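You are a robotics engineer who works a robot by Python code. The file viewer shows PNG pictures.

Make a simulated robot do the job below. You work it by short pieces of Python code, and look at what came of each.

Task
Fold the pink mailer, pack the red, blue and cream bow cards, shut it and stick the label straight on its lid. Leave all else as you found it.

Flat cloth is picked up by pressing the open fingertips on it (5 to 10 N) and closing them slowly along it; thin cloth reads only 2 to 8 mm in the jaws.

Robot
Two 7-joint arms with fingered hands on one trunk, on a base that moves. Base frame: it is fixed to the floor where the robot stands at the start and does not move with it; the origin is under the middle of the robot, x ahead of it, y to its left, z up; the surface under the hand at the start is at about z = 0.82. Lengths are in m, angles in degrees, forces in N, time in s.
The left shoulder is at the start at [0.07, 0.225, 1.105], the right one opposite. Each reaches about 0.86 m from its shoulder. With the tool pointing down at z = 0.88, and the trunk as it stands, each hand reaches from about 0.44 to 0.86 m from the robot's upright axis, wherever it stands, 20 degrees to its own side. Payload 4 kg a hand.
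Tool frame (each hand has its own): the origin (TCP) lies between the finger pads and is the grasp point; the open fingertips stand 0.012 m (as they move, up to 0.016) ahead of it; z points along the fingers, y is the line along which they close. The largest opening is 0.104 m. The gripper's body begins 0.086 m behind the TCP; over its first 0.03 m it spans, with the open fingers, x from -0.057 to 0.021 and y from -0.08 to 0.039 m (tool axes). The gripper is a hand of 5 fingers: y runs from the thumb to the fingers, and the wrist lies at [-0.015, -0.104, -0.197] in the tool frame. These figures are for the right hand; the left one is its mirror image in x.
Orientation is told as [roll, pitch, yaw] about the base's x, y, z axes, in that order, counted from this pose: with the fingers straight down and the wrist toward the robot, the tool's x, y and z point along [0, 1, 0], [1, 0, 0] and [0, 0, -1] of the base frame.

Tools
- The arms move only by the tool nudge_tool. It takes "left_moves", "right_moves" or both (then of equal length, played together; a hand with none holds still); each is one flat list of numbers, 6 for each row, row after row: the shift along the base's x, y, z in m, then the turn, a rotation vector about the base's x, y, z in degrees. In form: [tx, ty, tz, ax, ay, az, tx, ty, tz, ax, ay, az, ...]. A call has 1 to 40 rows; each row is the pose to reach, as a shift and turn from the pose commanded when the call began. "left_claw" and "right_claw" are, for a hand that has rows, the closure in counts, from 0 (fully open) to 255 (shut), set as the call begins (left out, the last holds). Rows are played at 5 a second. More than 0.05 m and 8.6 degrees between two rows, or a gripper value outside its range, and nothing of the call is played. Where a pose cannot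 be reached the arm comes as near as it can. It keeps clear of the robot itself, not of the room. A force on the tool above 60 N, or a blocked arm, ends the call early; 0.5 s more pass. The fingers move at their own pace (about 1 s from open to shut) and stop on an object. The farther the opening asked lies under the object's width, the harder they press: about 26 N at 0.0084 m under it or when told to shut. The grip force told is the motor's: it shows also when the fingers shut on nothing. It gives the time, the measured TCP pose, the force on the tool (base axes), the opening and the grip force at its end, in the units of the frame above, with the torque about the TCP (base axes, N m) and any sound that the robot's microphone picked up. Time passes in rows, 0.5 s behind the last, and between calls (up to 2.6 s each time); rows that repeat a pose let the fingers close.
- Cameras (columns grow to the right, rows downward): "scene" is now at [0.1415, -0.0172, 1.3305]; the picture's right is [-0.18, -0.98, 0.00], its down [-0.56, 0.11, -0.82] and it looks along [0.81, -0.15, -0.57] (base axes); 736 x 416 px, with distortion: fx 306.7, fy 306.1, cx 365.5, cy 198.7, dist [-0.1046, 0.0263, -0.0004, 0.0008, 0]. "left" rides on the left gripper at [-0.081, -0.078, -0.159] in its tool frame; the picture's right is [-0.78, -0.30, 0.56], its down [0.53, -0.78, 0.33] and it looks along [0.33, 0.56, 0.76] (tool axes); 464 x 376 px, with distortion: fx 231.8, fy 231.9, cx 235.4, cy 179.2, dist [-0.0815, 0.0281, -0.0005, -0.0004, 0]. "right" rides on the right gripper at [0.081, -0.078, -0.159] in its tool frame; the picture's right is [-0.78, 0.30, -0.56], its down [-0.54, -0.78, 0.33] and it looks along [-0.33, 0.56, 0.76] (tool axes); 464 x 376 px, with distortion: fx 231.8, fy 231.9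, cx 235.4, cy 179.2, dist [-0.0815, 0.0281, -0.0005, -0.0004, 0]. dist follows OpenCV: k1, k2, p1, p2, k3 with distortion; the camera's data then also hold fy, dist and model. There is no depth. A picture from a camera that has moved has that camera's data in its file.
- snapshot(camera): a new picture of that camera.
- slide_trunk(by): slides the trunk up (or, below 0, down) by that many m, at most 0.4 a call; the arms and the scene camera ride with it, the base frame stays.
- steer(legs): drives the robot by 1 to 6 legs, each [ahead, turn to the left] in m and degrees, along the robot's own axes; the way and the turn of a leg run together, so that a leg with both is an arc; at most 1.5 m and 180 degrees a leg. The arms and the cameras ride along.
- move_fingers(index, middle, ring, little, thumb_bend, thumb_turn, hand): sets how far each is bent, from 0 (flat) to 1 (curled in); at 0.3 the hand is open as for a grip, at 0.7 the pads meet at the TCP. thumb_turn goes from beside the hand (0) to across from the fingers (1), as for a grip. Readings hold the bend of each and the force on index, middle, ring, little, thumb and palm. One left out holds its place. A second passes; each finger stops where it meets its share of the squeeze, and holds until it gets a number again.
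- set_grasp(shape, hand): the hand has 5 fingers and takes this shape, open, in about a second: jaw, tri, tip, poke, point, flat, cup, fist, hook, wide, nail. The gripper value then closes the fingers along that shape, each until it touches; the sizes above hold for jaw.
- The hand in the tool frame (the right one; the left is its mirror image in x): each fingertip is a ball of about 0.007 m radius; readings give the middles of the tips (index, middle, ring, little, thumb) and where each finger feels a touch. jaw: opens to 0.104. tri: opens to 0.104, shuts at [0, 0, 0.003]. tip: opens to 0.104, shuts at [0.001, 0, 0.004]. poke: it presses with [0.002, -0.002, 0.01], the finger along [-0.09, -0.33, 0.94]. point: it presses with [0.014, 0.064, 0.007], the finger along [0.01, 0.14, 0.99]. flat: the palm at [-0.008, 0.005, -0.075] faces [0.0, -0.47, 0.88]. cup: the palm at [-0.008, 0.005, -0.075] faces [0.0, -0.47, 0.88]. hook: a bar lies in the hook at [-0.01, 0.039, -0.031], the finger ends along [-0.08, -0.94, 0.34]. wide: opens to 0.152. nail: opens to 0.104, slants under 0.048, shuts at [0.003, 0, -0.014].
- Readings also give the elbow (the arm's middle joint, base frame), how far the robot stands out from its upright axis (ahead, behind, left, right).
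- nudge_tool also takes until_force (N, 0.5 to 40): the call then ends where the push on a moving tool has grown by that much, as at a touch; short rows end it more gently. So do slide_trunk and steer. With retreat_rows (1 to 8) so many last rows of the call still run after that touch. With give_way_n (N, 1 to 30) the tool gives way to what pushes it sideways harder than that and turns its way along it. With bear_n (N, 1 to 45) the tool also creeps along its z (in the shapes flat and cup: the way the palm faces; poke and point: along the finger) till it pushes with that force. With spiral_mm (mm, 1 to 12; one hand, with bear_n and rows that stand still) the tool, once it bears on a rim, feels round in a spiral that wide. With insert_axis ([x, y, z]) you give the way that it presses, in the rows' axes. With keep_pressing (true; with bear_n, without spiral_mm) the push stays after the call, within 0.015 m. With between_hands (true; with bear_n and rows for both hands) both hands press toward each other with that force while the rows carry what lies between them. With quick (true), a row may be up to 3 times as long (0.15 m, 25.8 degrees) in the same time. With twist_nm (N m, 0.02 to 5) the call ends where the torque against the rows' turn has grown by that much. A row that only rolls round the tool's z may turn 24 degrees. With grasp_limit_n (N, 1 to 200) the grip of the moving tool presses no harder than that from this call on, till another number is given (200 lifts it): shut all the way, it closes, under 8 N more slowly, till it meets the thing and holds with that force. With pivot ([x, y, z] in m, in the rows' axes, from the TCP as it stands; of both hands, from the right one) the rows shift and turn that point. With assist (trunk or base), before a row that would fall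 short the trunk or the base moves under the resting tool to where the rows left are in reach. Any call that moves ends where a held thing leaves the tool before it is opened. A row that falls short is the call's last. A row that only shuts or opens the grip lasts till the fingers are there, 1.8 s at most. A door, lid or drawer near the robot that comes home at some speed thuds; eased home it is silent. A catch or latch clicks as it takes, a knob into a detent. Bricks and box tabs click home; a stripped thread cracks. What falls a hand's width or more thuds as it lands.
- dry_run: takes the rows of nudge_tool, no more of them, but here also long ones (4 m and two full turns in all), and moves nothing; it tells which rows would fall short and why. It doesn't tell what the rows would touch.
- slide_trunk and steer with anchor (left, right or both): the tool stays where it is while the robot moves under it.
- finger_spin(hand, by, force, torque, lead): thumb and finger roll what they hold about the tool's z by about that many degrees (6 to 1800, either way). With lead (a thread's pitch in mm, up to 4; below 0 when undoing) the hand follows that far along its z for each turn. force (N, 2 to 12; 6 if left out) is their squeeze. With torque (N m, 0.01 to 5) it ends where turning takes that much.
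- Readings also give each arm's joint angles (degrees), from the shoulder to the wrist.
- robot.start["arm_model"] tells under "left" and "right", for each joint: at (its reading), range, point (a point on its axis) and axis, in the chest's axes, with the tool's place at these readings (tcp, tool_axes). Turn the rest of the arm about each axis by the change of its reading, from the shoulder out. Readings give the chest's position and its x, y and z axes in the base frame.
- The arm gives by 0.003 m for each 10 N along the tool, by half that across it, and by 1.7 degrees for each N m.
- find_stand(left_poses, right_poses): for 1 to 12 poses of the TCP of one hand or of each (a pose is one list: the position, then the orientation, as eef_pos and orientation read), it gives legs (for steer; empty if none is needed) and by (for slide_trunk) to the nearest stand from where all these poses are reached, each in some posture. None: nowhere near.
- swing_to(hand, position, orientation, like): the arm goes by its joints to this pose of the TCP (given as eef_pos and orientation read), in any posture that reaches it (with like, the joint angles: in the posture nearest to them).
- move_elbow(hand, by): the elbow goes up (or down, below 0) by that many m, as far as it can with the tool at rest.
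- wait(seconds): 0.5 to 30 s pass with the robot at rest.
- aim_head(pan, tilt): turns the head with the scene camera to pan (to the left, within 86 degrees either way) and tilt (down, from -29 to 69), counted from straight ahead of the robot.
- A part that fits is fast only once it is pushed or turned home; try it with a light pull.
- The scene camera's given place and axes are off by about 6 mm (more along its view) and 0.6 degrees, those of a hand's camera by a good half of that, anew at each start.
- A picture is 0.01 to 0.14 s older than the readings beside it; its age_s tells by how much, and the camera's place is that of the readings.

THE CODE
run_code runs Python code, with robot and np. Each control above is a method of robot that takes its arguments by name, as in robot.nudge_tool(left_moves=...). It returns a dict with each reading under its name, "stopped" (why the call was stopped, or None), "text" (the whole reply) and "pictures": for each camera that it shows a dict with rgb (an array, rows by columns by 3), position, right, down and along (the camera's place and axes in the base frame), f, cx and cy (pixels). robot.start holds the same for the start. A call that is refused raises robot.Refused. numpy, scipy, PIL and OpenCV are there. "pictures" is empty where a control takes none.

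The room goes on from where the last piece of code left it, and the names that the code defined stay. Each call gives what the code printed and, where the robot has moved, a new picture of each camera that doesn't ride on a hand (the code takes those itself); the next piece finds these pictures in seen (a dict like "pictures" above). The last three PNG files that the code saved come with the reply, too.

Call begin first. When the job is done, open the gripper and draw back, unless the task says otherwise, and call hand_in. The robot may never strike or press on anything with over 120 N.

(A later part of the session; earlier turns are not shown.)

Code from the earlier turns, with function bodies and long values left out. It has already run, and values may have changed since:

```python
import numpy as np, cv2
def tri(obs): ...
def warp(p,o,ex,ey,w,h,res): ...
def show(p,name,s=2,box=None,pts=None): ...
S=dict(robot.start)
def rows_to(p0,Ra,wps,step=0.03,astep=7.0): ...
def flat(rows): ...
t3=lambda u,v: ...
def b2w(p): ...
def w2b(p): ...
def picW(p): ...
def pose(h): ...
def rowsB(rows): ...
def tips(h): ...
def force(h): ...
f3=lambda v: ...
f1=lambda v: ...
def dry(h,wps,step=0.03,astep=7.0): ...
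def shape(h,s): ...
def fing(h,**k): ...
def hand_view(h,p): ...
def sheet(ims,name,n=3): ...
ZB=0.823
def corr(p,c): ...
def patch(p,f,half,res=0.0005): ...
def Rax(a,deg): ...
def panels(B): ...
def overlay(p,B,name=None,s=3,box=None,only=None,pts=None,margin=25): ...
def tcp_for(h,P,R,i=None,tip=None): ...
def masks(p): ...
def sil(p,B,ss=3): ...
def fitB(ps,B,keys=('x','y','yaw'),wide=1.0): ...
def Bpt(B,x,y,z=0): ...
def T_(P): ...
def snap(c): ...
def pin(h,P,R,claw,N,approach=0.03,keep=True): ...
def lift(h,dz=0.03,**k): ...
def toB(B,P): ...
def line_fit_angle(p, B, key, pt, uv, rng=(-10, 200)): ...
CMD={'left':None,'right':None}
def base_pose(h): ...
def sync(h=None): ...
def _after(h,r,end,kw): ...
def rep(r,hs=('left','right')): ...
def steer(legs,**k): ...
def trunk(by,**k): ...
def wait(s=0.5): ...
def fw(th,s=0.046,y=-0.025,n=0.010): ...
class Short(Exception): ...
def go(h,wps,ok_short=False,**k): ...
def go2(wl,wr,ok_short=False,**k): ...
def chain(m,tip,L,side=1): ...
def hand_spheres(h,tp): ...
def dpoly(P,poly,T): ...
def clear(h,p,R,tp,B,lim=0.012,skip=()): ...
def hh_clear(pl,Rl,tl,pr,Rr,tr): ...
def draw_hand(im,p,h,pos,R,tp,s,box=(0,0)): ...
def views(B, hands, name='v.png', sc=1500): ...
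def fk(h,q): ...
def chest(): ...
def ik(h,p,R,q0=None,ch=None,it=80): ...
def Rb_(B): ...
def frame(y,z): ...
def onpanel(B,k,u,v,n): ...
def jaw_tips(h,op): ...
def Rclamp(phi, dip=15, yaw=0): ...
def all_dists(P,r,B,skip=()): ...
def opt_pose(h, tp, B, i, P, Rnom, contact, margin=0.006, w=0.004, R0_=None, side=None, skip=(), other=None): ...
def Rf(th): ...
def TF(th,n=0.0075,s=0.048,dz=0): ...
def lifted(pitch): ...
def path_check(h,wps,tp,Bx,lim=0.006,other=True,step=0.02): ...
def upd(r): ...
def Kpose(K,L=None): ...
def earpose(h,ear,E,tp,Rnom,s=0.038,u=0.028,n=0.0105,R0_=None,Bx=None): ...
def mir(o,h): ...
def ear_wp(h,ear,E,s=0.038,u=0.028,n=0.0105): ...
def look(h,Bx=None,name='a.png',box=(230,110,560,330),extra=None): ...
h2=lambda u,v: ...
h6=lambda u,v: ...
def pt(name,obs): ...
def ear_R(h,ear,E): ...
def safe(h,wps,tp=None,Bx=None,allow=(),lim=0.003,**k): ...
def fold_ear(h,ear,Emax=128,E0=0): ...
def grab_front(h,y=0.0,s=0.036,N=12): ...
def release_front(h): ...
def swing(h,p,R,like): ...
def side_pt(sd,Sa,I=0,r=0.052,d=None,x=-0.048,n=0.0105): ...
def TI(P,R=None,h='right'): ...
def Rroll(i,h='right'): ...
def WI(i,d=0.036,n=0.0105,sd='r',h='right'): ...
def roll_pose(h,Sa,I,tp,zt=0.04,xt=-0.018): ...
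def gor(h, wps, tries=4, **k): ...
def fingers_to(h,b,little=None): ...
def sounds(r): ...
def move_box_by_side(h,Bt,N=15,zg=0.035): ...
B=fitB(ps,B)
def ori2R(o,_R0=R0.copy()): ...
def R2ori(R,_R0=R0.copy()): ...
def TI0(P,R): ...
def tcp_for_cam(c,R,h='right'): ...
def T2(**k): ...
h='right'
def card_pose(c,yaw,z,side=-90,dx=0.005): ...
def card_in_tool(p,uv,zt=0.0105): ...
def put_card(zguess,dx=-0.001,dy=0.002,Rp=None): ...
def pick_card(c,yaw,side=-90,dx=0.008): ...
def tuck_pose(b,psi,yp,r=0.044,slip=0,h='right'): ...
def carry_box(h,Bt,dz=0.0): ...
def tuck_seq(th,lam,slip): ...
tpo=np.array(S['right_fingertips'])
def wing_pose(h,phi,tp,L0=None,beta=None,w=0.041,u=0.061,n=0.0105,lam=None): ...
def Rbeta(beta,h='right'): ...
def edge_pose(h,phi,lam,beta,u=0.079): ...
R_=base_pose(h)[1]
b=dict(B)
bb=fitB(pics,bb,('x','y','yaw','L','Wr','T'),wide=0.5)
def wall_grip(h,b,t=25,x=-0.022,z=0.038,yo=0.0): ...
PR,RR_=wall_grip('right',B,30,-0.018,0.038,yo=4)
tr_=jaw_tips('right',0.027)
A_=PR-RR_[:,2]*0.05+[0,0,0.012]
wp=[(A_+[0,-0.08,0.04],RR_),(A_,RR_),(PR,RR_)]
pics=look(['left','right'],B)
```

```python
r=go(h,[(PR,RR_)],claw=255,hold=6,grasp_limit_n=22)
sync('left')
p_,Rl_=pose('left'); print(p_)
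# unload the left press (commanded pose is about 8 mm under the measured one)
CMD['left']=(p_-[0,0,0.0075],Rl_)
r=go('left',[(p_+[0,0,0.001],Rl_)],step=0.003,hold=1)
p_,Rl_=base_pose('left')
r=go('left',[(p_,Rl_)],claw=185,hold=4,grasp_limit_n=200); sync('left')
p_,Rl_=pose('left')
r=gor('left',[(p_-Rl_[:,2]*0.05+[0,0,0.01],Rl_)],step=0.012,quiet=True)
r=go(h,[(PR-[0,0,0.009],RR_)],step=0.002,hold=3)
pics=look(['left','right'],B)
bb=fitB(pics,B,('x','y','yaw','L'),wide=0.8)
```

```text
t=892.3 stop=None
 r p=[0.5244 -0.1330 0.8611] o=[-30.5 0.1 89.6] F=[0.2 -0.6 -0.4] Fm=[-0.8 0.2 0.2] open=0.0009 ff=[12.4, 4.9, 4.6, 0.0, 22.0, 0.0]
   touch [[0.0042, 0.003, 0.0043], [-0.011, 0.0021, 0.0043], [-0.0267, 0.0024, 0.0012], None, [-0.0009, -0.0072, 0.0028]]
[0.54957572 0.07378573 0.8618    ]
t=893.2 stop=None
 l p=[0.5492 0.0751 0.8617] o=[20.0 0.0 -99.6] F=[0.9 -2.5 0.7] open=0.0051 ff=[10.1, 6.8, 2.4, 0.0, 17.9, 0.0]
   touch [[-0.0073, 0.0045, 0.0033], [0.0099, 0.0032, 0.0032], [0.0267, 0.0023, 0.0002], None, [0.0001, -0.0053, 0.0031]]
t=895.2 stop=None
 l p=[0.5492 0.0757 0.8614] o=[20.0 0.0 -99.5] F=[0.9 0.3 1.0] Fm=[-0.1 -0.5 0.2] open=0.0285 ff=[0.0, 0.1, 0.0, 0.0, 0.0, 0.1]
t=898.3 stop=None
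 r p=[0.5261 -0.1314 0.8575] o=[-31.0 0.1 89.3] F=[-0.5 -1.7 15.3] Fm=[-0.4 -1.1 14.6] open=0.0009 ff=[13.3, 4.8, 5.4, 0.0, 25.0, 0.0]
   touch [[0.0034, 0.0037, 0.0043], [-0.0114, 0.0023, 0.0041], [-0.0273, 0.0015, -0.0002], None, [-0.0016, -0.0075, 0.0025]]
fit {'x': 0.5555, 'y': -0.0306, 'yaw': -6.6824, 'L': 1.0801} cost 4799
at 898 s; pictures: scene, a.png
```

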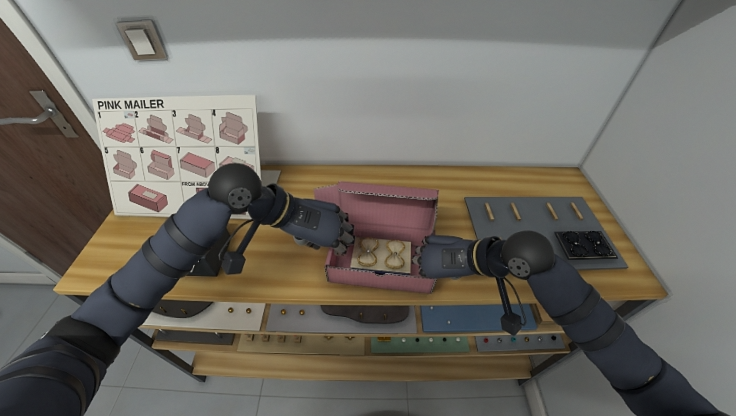

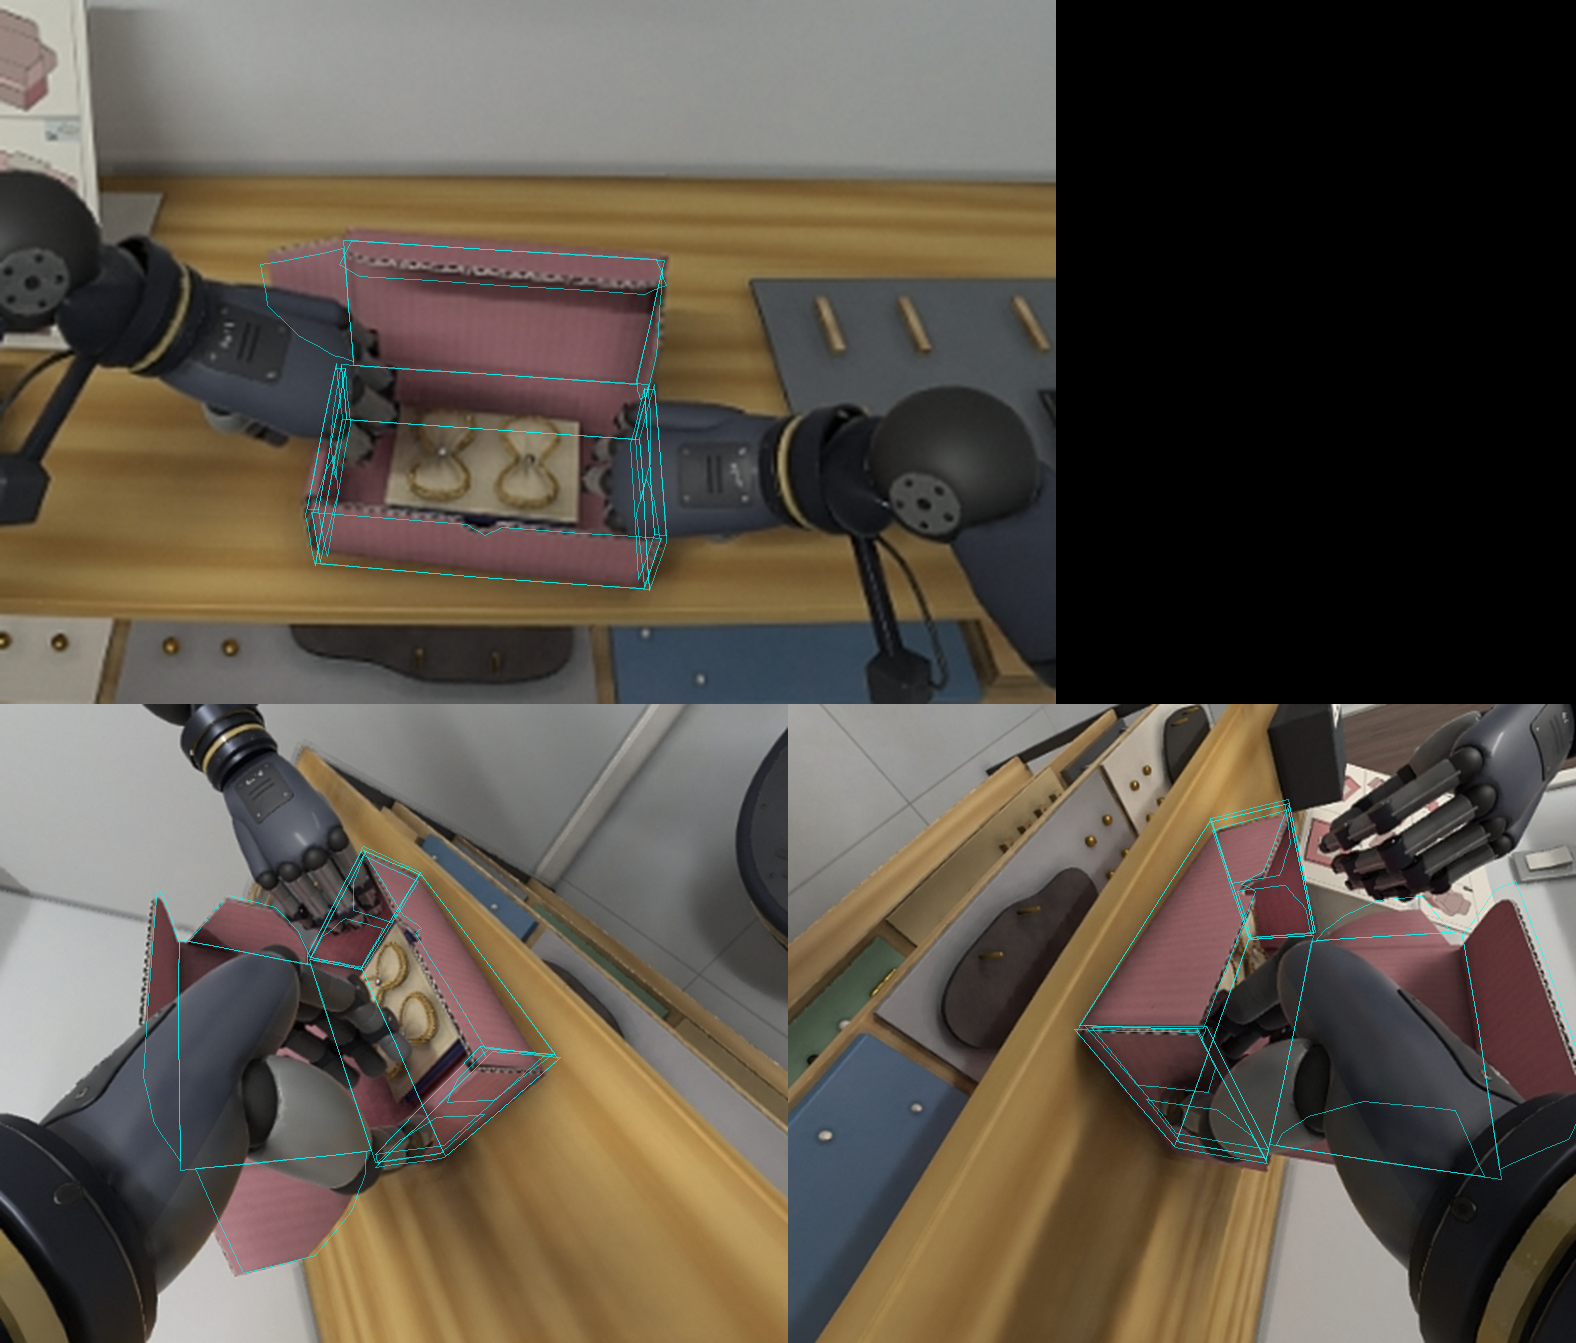

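```python
B.update({k:bb[k] for k in('x','y','yaw','L')}); h='left'
tpl=tpo*[-1,1,1]; pr_,Rr_=pose('right'); tr=np.array(S['right_fingertips']); q=np.array(S['left_joint angles']); print(q)
SEQ=[(0,1,22),(10,6,24),(20,8,28),(30,6,35),(40,3,42),(50,2,46),(60,1,50)]
for a in SEQ:
    (P_,R_),b=edge_pose(h,*a); q,e,el=ik(h,P_,R_,q)
    print(a,np.round(P_,3),np.round(q),round(e,3),np.round(el,2),clear(h,P_,R_,tpl,b,0.04,skip=('K','L','T','Sl','Gl','Il','EKl','EFl')),hh_clear(P_,R_,tpl,pr_,Rr_,tr))
def wing_tip_pose(h,b,phi,w,u,R,tp,ro=0,L_=0,n=0.0068):
    sd='r' if h=='right' else 'l'; sg=1 if sd=='l' else -1
    b=dict(b); b['W'+sd]=phi; b.update(roll=sg*ro,z=ZB+0.109*np.sin(np.radians(ro)),L=L_)
    return (onpanel(b,'W'+sd,u,sg*w,-n)-R@tp[1],R),b
for phi in (75,90,110,137):
    (P_,R_),b=wing_tip_pose(h,B,phi,0.038,0.06,Rbeta(52,h),tpl); q,e,el=ik(h,P_,R_,q)
    print(phi,np.round(P_,3),np.round(q),round(e,3),np.round(el,2),clear(h,P_,R_,tpl,b,0.01),hh_clear(P_,R_,tpl,pr_,Rr_,tr))
(P0_,R0l),b=edge_pose(h,0,1,22); A0=P0_+R0l[:,1]*0.018
wp=[(np.array([0.50,0.17,0.98]),Rb_(B)@mir([10,-20,70],h)),(A0-R0l[:,2]*0.05+[0,0,0.03],R0l),(A0,R0l)]
print(path_check(h,wp,tpl,B,0.02)); print(dry(h,wp+[edge_pose(h,*a)[0] for a in SEQ]))
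```

```text
[ 38.6  33.3 -40.1 112.4  70.4 -77.5 -53.5]
(0, 1, 22) [0.606 0.08  0.957] [  7.  25. -20. 105.  77. -18.  41.] 0.0 [0.17 0.36 0.9 ] {'Wl': ('index', 0)} ('thumb_tip', 'ring', 149)
(10, 6, 24) [0.591 0.08  0.956] [  4.  26. -21. 109.  67. -15.  50.] 0.0 [0.15 0.36 0.9 ] {'Wl': ('index', 0)} ('thumb_tip', 'middle', 144)
(20, 8, 28) [0.581 0.078 0.955] [ -1.  21. -18. 112.  52. -16.  59.] 0.0 [0.13 0.34 0.88] {'Wl': ('index', 0)} ('thumb_tip', 'middle', 136)
(30, 6, 35) [0.579 0.072 0.955] [ -5.  11. -15. 115.  33. -18.  68.] 0.0 [0.1  0.28 0.87] {'Wl': ('index', 0)} ('thumb_tip', 'middle', 124)
(40, 3, 42) [0.58  0.065 0.956] [ -8.   3. -15. 116.  12. -18.  80.] 0.0 [0.09 0.24 0.87] {'Wl': ('index', 0)} ('thumb_tip', 'ring', 114)
(50, 2, 46) [0.576 0.058 0.957] [-10.  -0. -16. 117.  -4. -18.  90.] 0.0 [0.08 0.22 0.87] {'F': ('palm', 34), 'Wl': ('index', 0)} ('thumb_tip', 'ring', 104)
(60, 1, 50) [0.574 0.05  0.958] [-12.  -4. -18. 117. -19. -18. 101.] 0.0 [0.07 0.19 0.87] {'F': ('palm', 27), 'Wl': ('index', 0)} ('thumb_tip', 'ring', 94)
75 [0.554 0.043 0.957] [-16.  -7. -20. 119. -31. -17. 108.] 0.0 [0.05 0.18 0.88] {'Wl': ('middle_tip', -4)} ('thumb_tip', 'middle', 82)
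90 [0.55  0.034 0.957] [-16.  -7. -21. 119. -35. -17. 112.] 0.0 [0.04 0.18 0.88] {'Wl': ('middle_tip', -4)} ('thumb_tip', 'middle', 72)
110 [0.549 0.02  0.957] [-16.  -8. -23. 118. -40. -17. 115.] 0.0 [0.04 0.17 0.88] {'Wl': ('middle_tip', -4)} ('thumb_tip', 'middle', 59)
137 [0.554 0.003 0.957] [-15. -10. -25. 116. -47. -18. 120.] 0.0 [0.05 0.16 0.88] {'Wl': ('middle_tip', -4)} ('thumb_tip', 'ring', 43)
{'Wl': ('index', 17, 27)}
every row is in reach
at 898 s; pictures: scene
```

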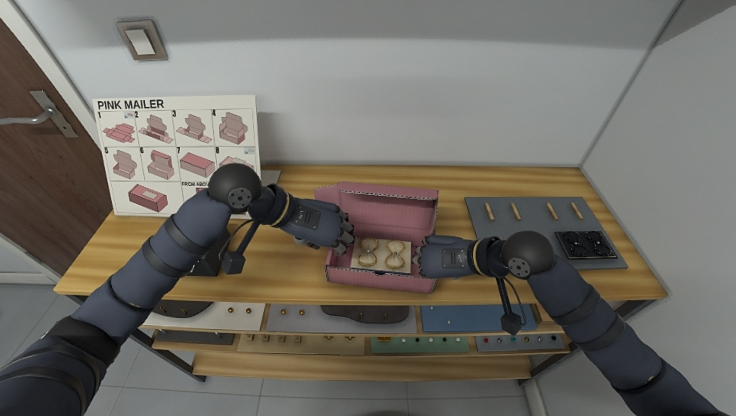

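```python
r=safe(h,wp[:1],quiet=True)
r=safe(h,wp[1:],tp=tpl,claw=20,quiet=True,hold=1); print(S['left_joint angles'],np.round(b2w(S['left_elbow']),3))
r=go(h,[edge_pose(h,*a)[0] for a in SEQ[:5]],step=0.004,astep=3,hold=1); print(S['left_joint angles'],np.round(b2w(S['left_elbow']),3))
b=edge_pose(h,30,3,42)[1]
pics=look(['left','right'],b); print(force('right'))
bb=fitB(pics,b,('x','y','yaw','L','Wl'),wide=1.2)
pics=look(['left','right'],bb)
```

```text
[11.1, 27.5, -24.2, 101.5, 81.0, -15.1, 40.0] [0.19  0.372 0.91 ]
t=908.9 stop=None
 l p=[0.5791 0.0659 0.9562] o=[-89.9 0.0 35.3] F=[1.3 2.1 1.6] open=0.0943 ff=[2.4, 0.0, 0.0, 0.0, 0.0, 0.1]
   touch [[-0.0079, 0.0413, -0.0213], None, None, None, None]
[-10.0, -3.9, -9.4, 116.6, 29.2, -21.0, 56.9] [0.082 0.201 0.866]
[ 0.32915563 -1.158299   13.4       ]
fit {'x': 0.5547, 'y': -0.0305, 'yaw': -7.2265, 'L': 7.3338, 'Wl': 33.7417} cost 9416
at 909 s; pictures: scene, a.png
```

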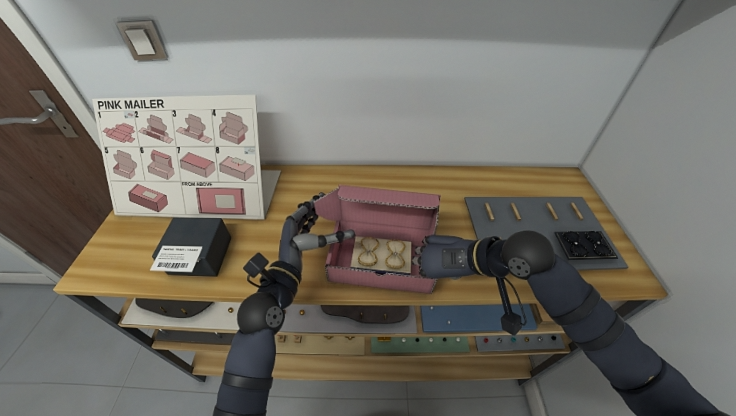

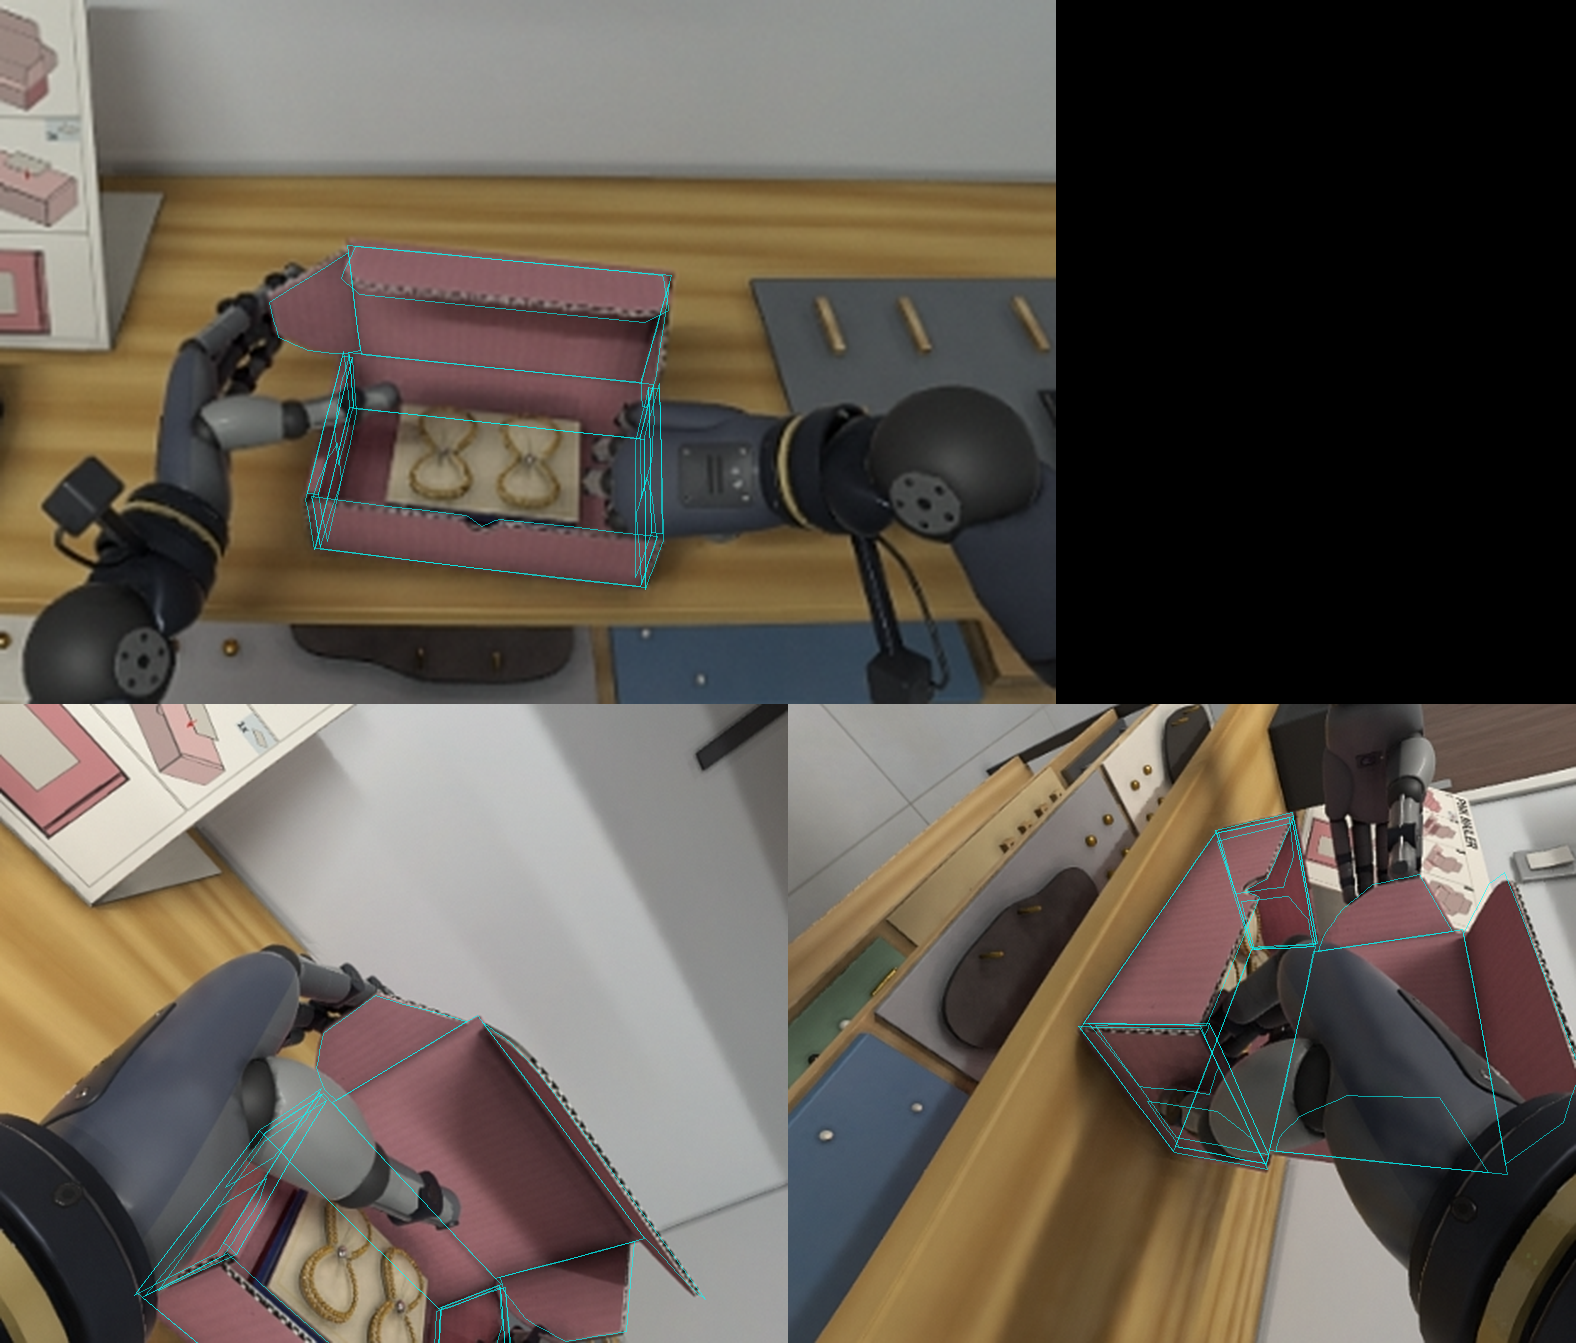

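```python
B.update({k:bb[k] for k in('x','y','yaw')}); Rw=Rbeta(43,h)
wp=[edge_pose(h,*a)[0] for a in ((48,3,43),(58,2,43))]+[wing_tip_pose(h,B,phi,w,0.06,Rw,tpl,ro=ro,L_=1)[0] for phi,w,ro in ((75,0.033,0.3),(90,0.036,0.6),(108,0.037,1))]
print([np.round(w[0],3) for w in wp]); print(dry(h,wp,step=0.004))
r=go(h,wp,step=0.004,astep=3,hold=1); print(S['left_joint angles'],np.round(b2w(S['left_elbow']),3))
b=wing_tip_pose(h,B,104,0.037,0.06,Rw,tpl,ro=1.5,L_=2)[1]
pics=look(['left','right'],b); print(force('right'))
bb=fitB(pics,b,('roll','z','L','Wl'),wide=0.8); bb=fitB(pics,bb,('x','y','yaw','roll','z','L','Wl'),wide=0.5)
pics=look(['left','right'],bb); Tw=panels(bb)['TWl']; Lc=(tips(h)-Tw[0])@Tw[1]; print(np.round(Lc[:3],4))
```

```text
[array([0.574, 0.06 , 0.956]), array([0.569, 0.053, 0.957]), array([0.553, 0.047, 0.957]), array([0.546, 0.039, 0.959]), array([0.543, 0.027, 0.96 ])]
every row is in reach
t=913.0 stop=None
 l p=[0.5418 0.0273 0.9609] o=[-90.0 -0.1 36.2] F=[1.0 3.4 0.4] open=0.0947 ff=[1.4, 1.3, 0.0, 0.0, 0.0, 0.0]
   touch [[-0.0044, 0.0494, 0.0099], [0.0149, 0.0552, 0.0127], None, None, None]
[-14.9, -1.5, -19.7, 120.6, -3.3, -16.9, 86.6] [0.051 0.208 0.872]
[ 0.04281032 -4.37357603 13.        ]
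fit {'roll': 3.0807, 'z': 0.8298, 'L': 7.8992, 'Wl': 97.3055} cost 8926
fit {'x': 0.5497, 'y': -0.0287, 'yaw': -5.6186, 'roll': 3.482, 'z': 0.8305, 'L': 6.6594, 'Wl': 96.4037} cost 7605
[[ 0.0707  0.0265  0.001 ]
 [ 0.0553  0.0261 -0.0009]
 [ 0.0381  0.0293 -0.0036]]
at 913 s; pictures: scene, a.png
```

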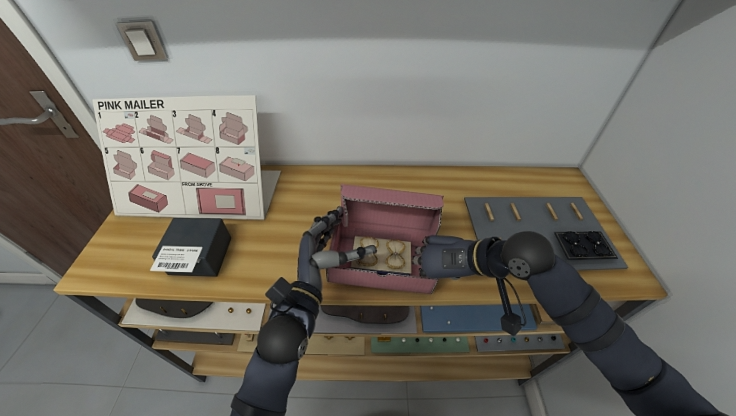

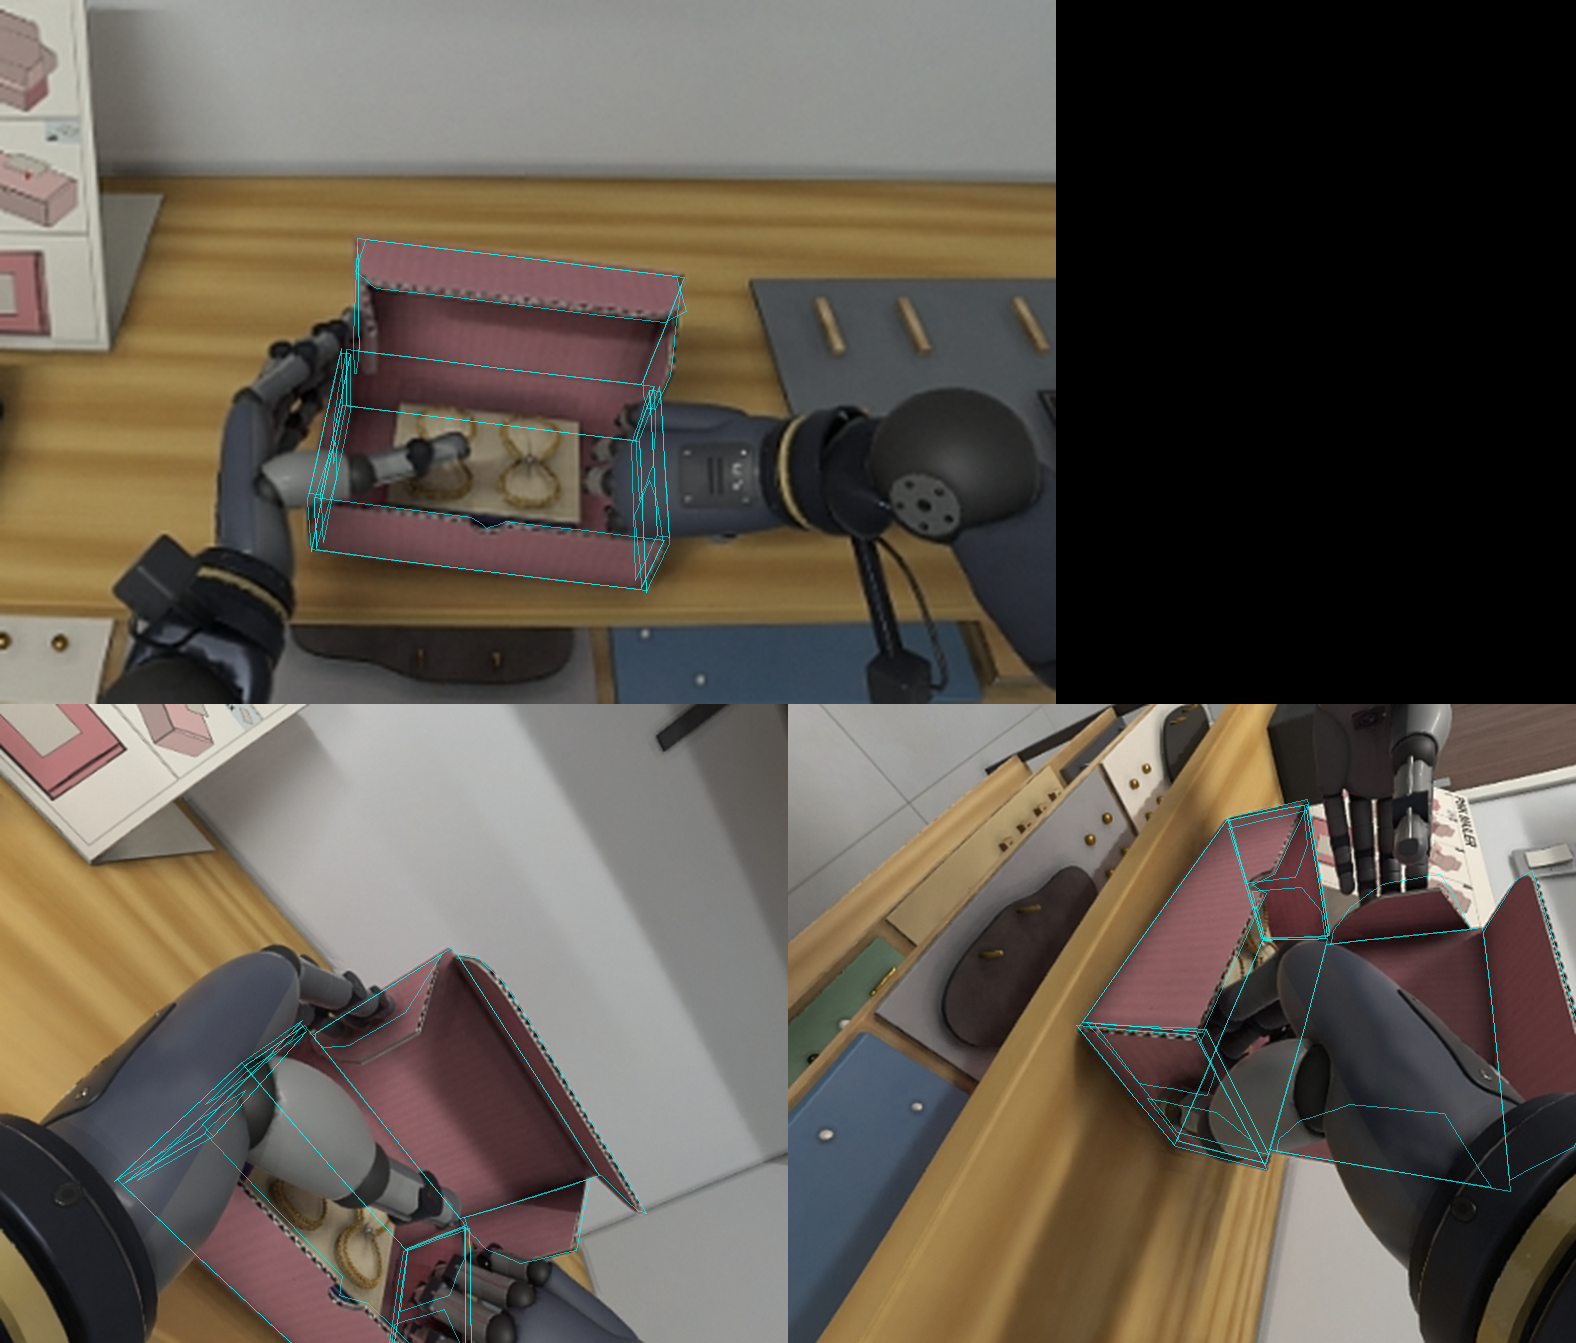

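```python
tpn=np.array(S['left_fingertips']); off_=base_pose(h)[0]-pose(h)[0]
wp2=[]
for phi,w,ro,L_ in ((118,0.029,2.8,5),(127,0.031,2.3,3),(136,0.033,2,1)):
    (P_,R_),b=wing_tip_pose(h,bb,phi,w,0.056,Rw,tpn,ro=ro,L_=L_); wp2.append((P_+off_*0.5,R_)); print(np.round(P_,4),clear(h,P_,R_,tpn,b,0.008))
r=go(h,wp2,step=0.003,hold=3)
pics=look(['left','right'],b); print(force('right'))
bb=fitB(pics,b,('roll','z','L'),wide=0.8); bb=fitB(pics,bb,('x','y','yaw','roll','z','L'),wide=0.5)
def phi_by_tip(b,h):
    sd='r' if h=='right' else 'l'; o=[]
    for phi in np.arange(60,150,0.5):
        b2=dict(b); b2['W'+sd]=phi; Tw=panels(b2)['TW'+sd]; o.append((abs(((tips(h)[1]-Tw[0])@Tw[1])[2]+0.0068),phi))
    return min(o)[1]
bb['Wl']=phi_by_tip(bb,h); print(bb['Wl'])
pics=look(['left','right'],bb)
```

```text
[0.54   0.0236 0.9589] {'Wl': ('index_tip', -5), 'Gl': ('little', 6)}
[0.5414 0.0188 0.9581] {'Wl': ('index_tip', -5), 'Gl': ('little', 6)}
[0.5438 0.0133 0.9579] {'Wl': ('index_tip', -4), 'Gl': ('palm', 6)}
t=915.3 stop=None
 l p=[0.5440 0.0125 0.9559] o=[-89.9 -0.2 36.1] F=[-1.4 2.6 0.4] Fm=[-0.5 2.5 -0.0] open=0.0946 ff=[0.0, 2.4, 0.0, 0.0, 0.0, 0.0]
   touch [None, [0.0148, 0.0565, 0.0115], None, None, None]
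[ 0.33906641 -3.80592091 12.4       ]
fit {'roll': 3.268, 'z': 0.8316, 'L': 1.0022} cost 7459
fit {'x': 0.5528, 'y': -0.0276, 'yaw': -6.068, 'roll': 3.5417, 'z': 0.8284, 'L': 0.4546} cost 7272
130.0
at 915 s; pictures: scene, a.png
```

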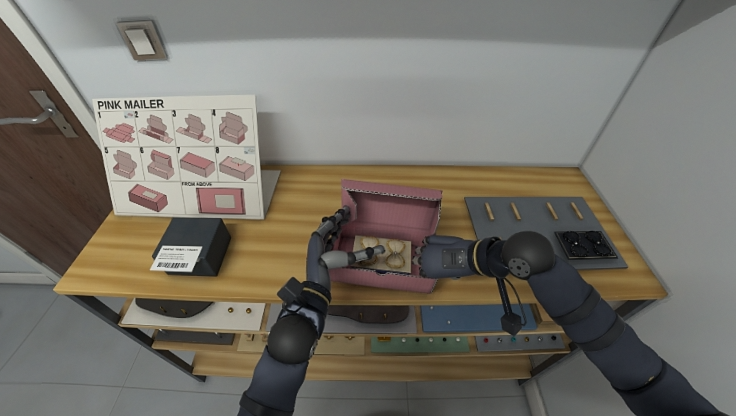

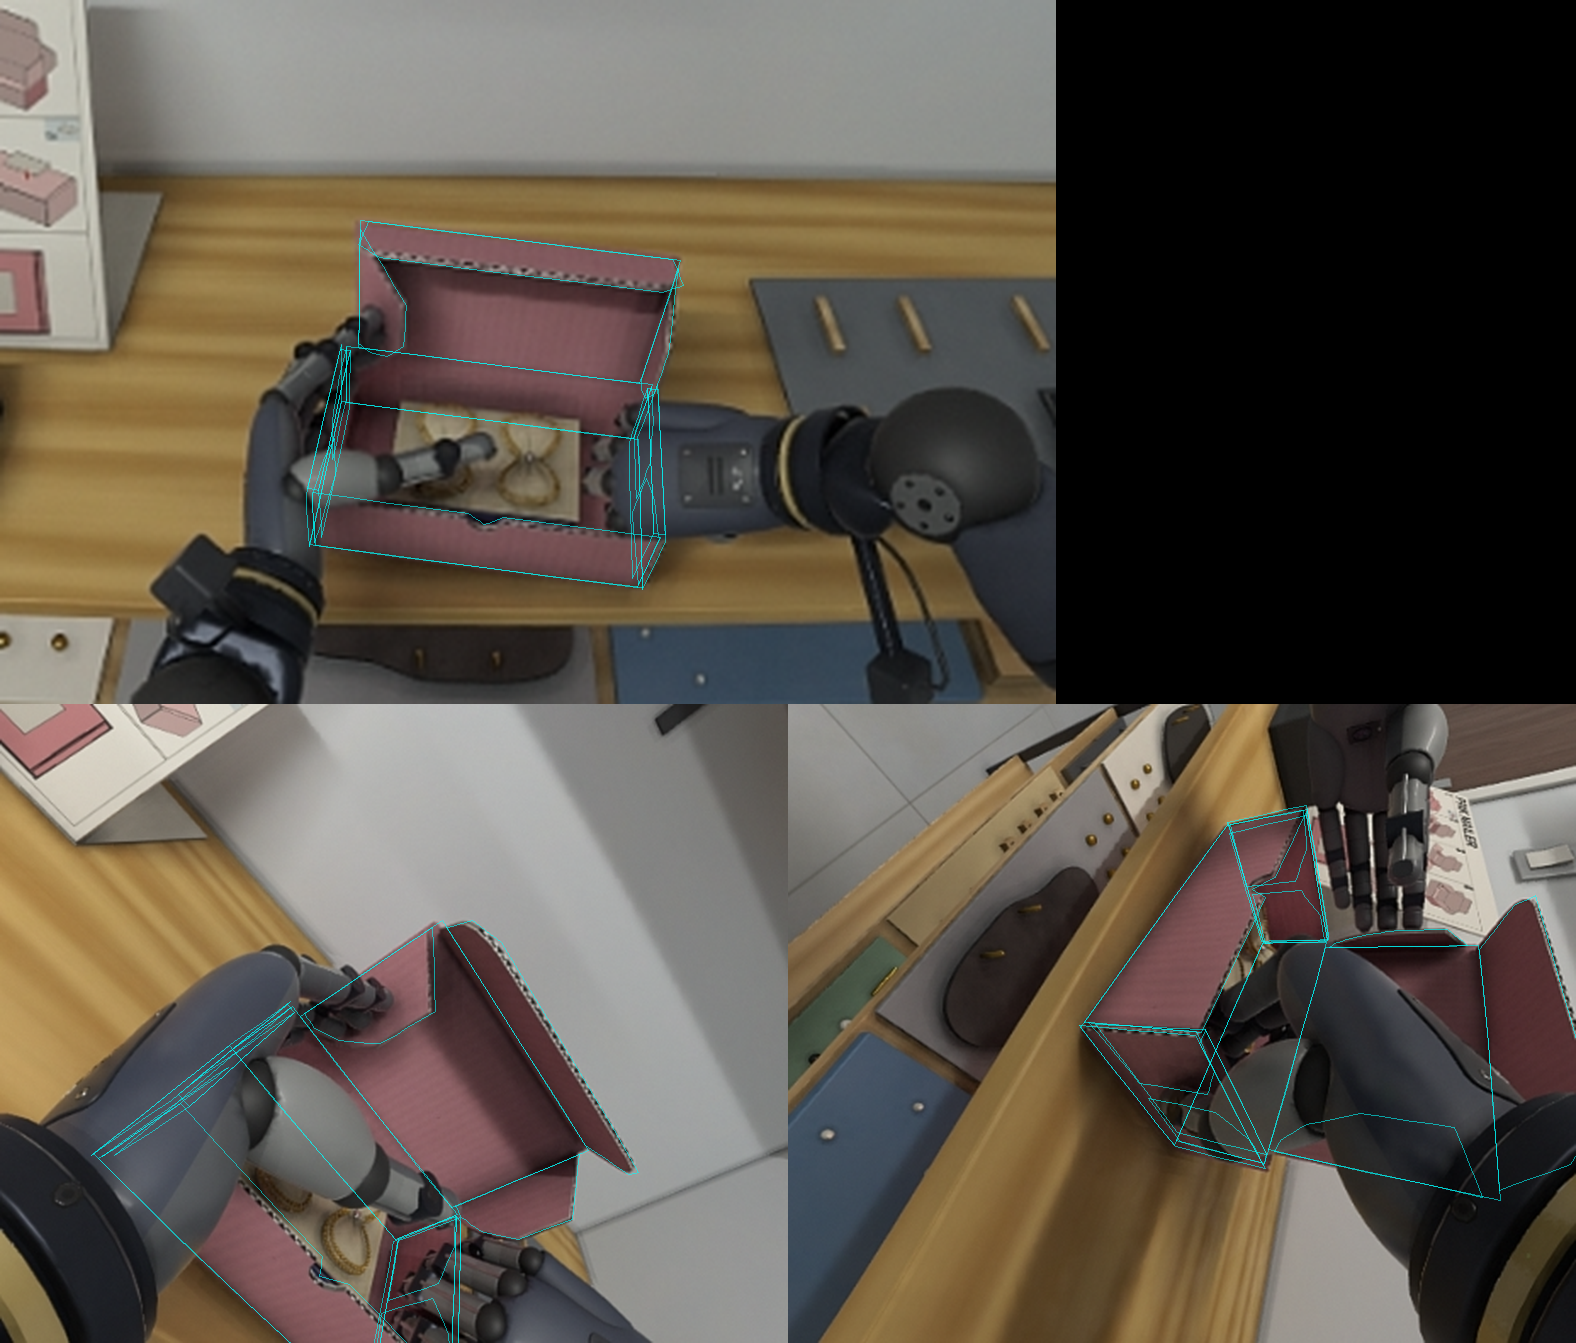

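```python
p_,R_=base_pose(h)
r=go(h,[(p_+Rb_(B)@[0.0042,-0.0040,-0.001],R_)],step=0.002,hold=3)
pics=look(['left','right'],bb); bb=fitB(pics,bb,('x','y','yaw','roll','z','L'),wide=0.4); bb['Wl']=phi_by_tip(bb,h); print(bb['Wl'])
pics=look(['left','right'],bb,name='b.png')
back_=wp2[::-1][1:]+[(wp2[0][0]+Rb_(B)@[-0.002,0.015,0],R_),(wp2[0][0]+Rb_(B)@[-0.006,0.04,0.003],R_)]
r=gor(h,back_,step=0.005,quiet=True)
b=dict(B); b.update(Wl=94,L=0)
pics=look(['left','right'],b)
bb=fitB(pics,b,('x','y','yaw','L','Wl'),wide=0.8); bb=fitB(pics,bb,('x','y','yaw','L','Wl','Wr','T'),wide=0.5)
pics=look(['left','right'],bb)
```

```text
t=917.0 stop=None
 l p=[0.5467 0.0085 0.9568] o=[-89.9 -0.1 36.1] F=[0.4 2.8 0.8] Fm=[-0.7 2.2 -0.2] open=0.0958 ff=[0.0, 2.0, 0.0, 0.0, 0.1, 0.0]
   touch [None, [0.0145, 0.0584, 0.0121], None, None, None]
fit {'x': 0.5547, 'y': -0.0271, 'yaw': -6.4614, 'roll': 3.678, 'z': 0.8277, 'L': 0.1823} cost 7186
134.5
fit {'x': 0.5559, 'y': -0.0299, 'yaw': -8.2519, 'L': 1.0243, 'Wl': 93.7114} cost 9078
fit {'x': 0.5559, 'y': -0.0299, 'yaw': -8.2523, 'L': 1.0342, 'Wl': 93.8444, 'Wr': 95.114, 'T': 67.0052} cost 9078
at 921 s; pictures: scene, b.png, a.png
```

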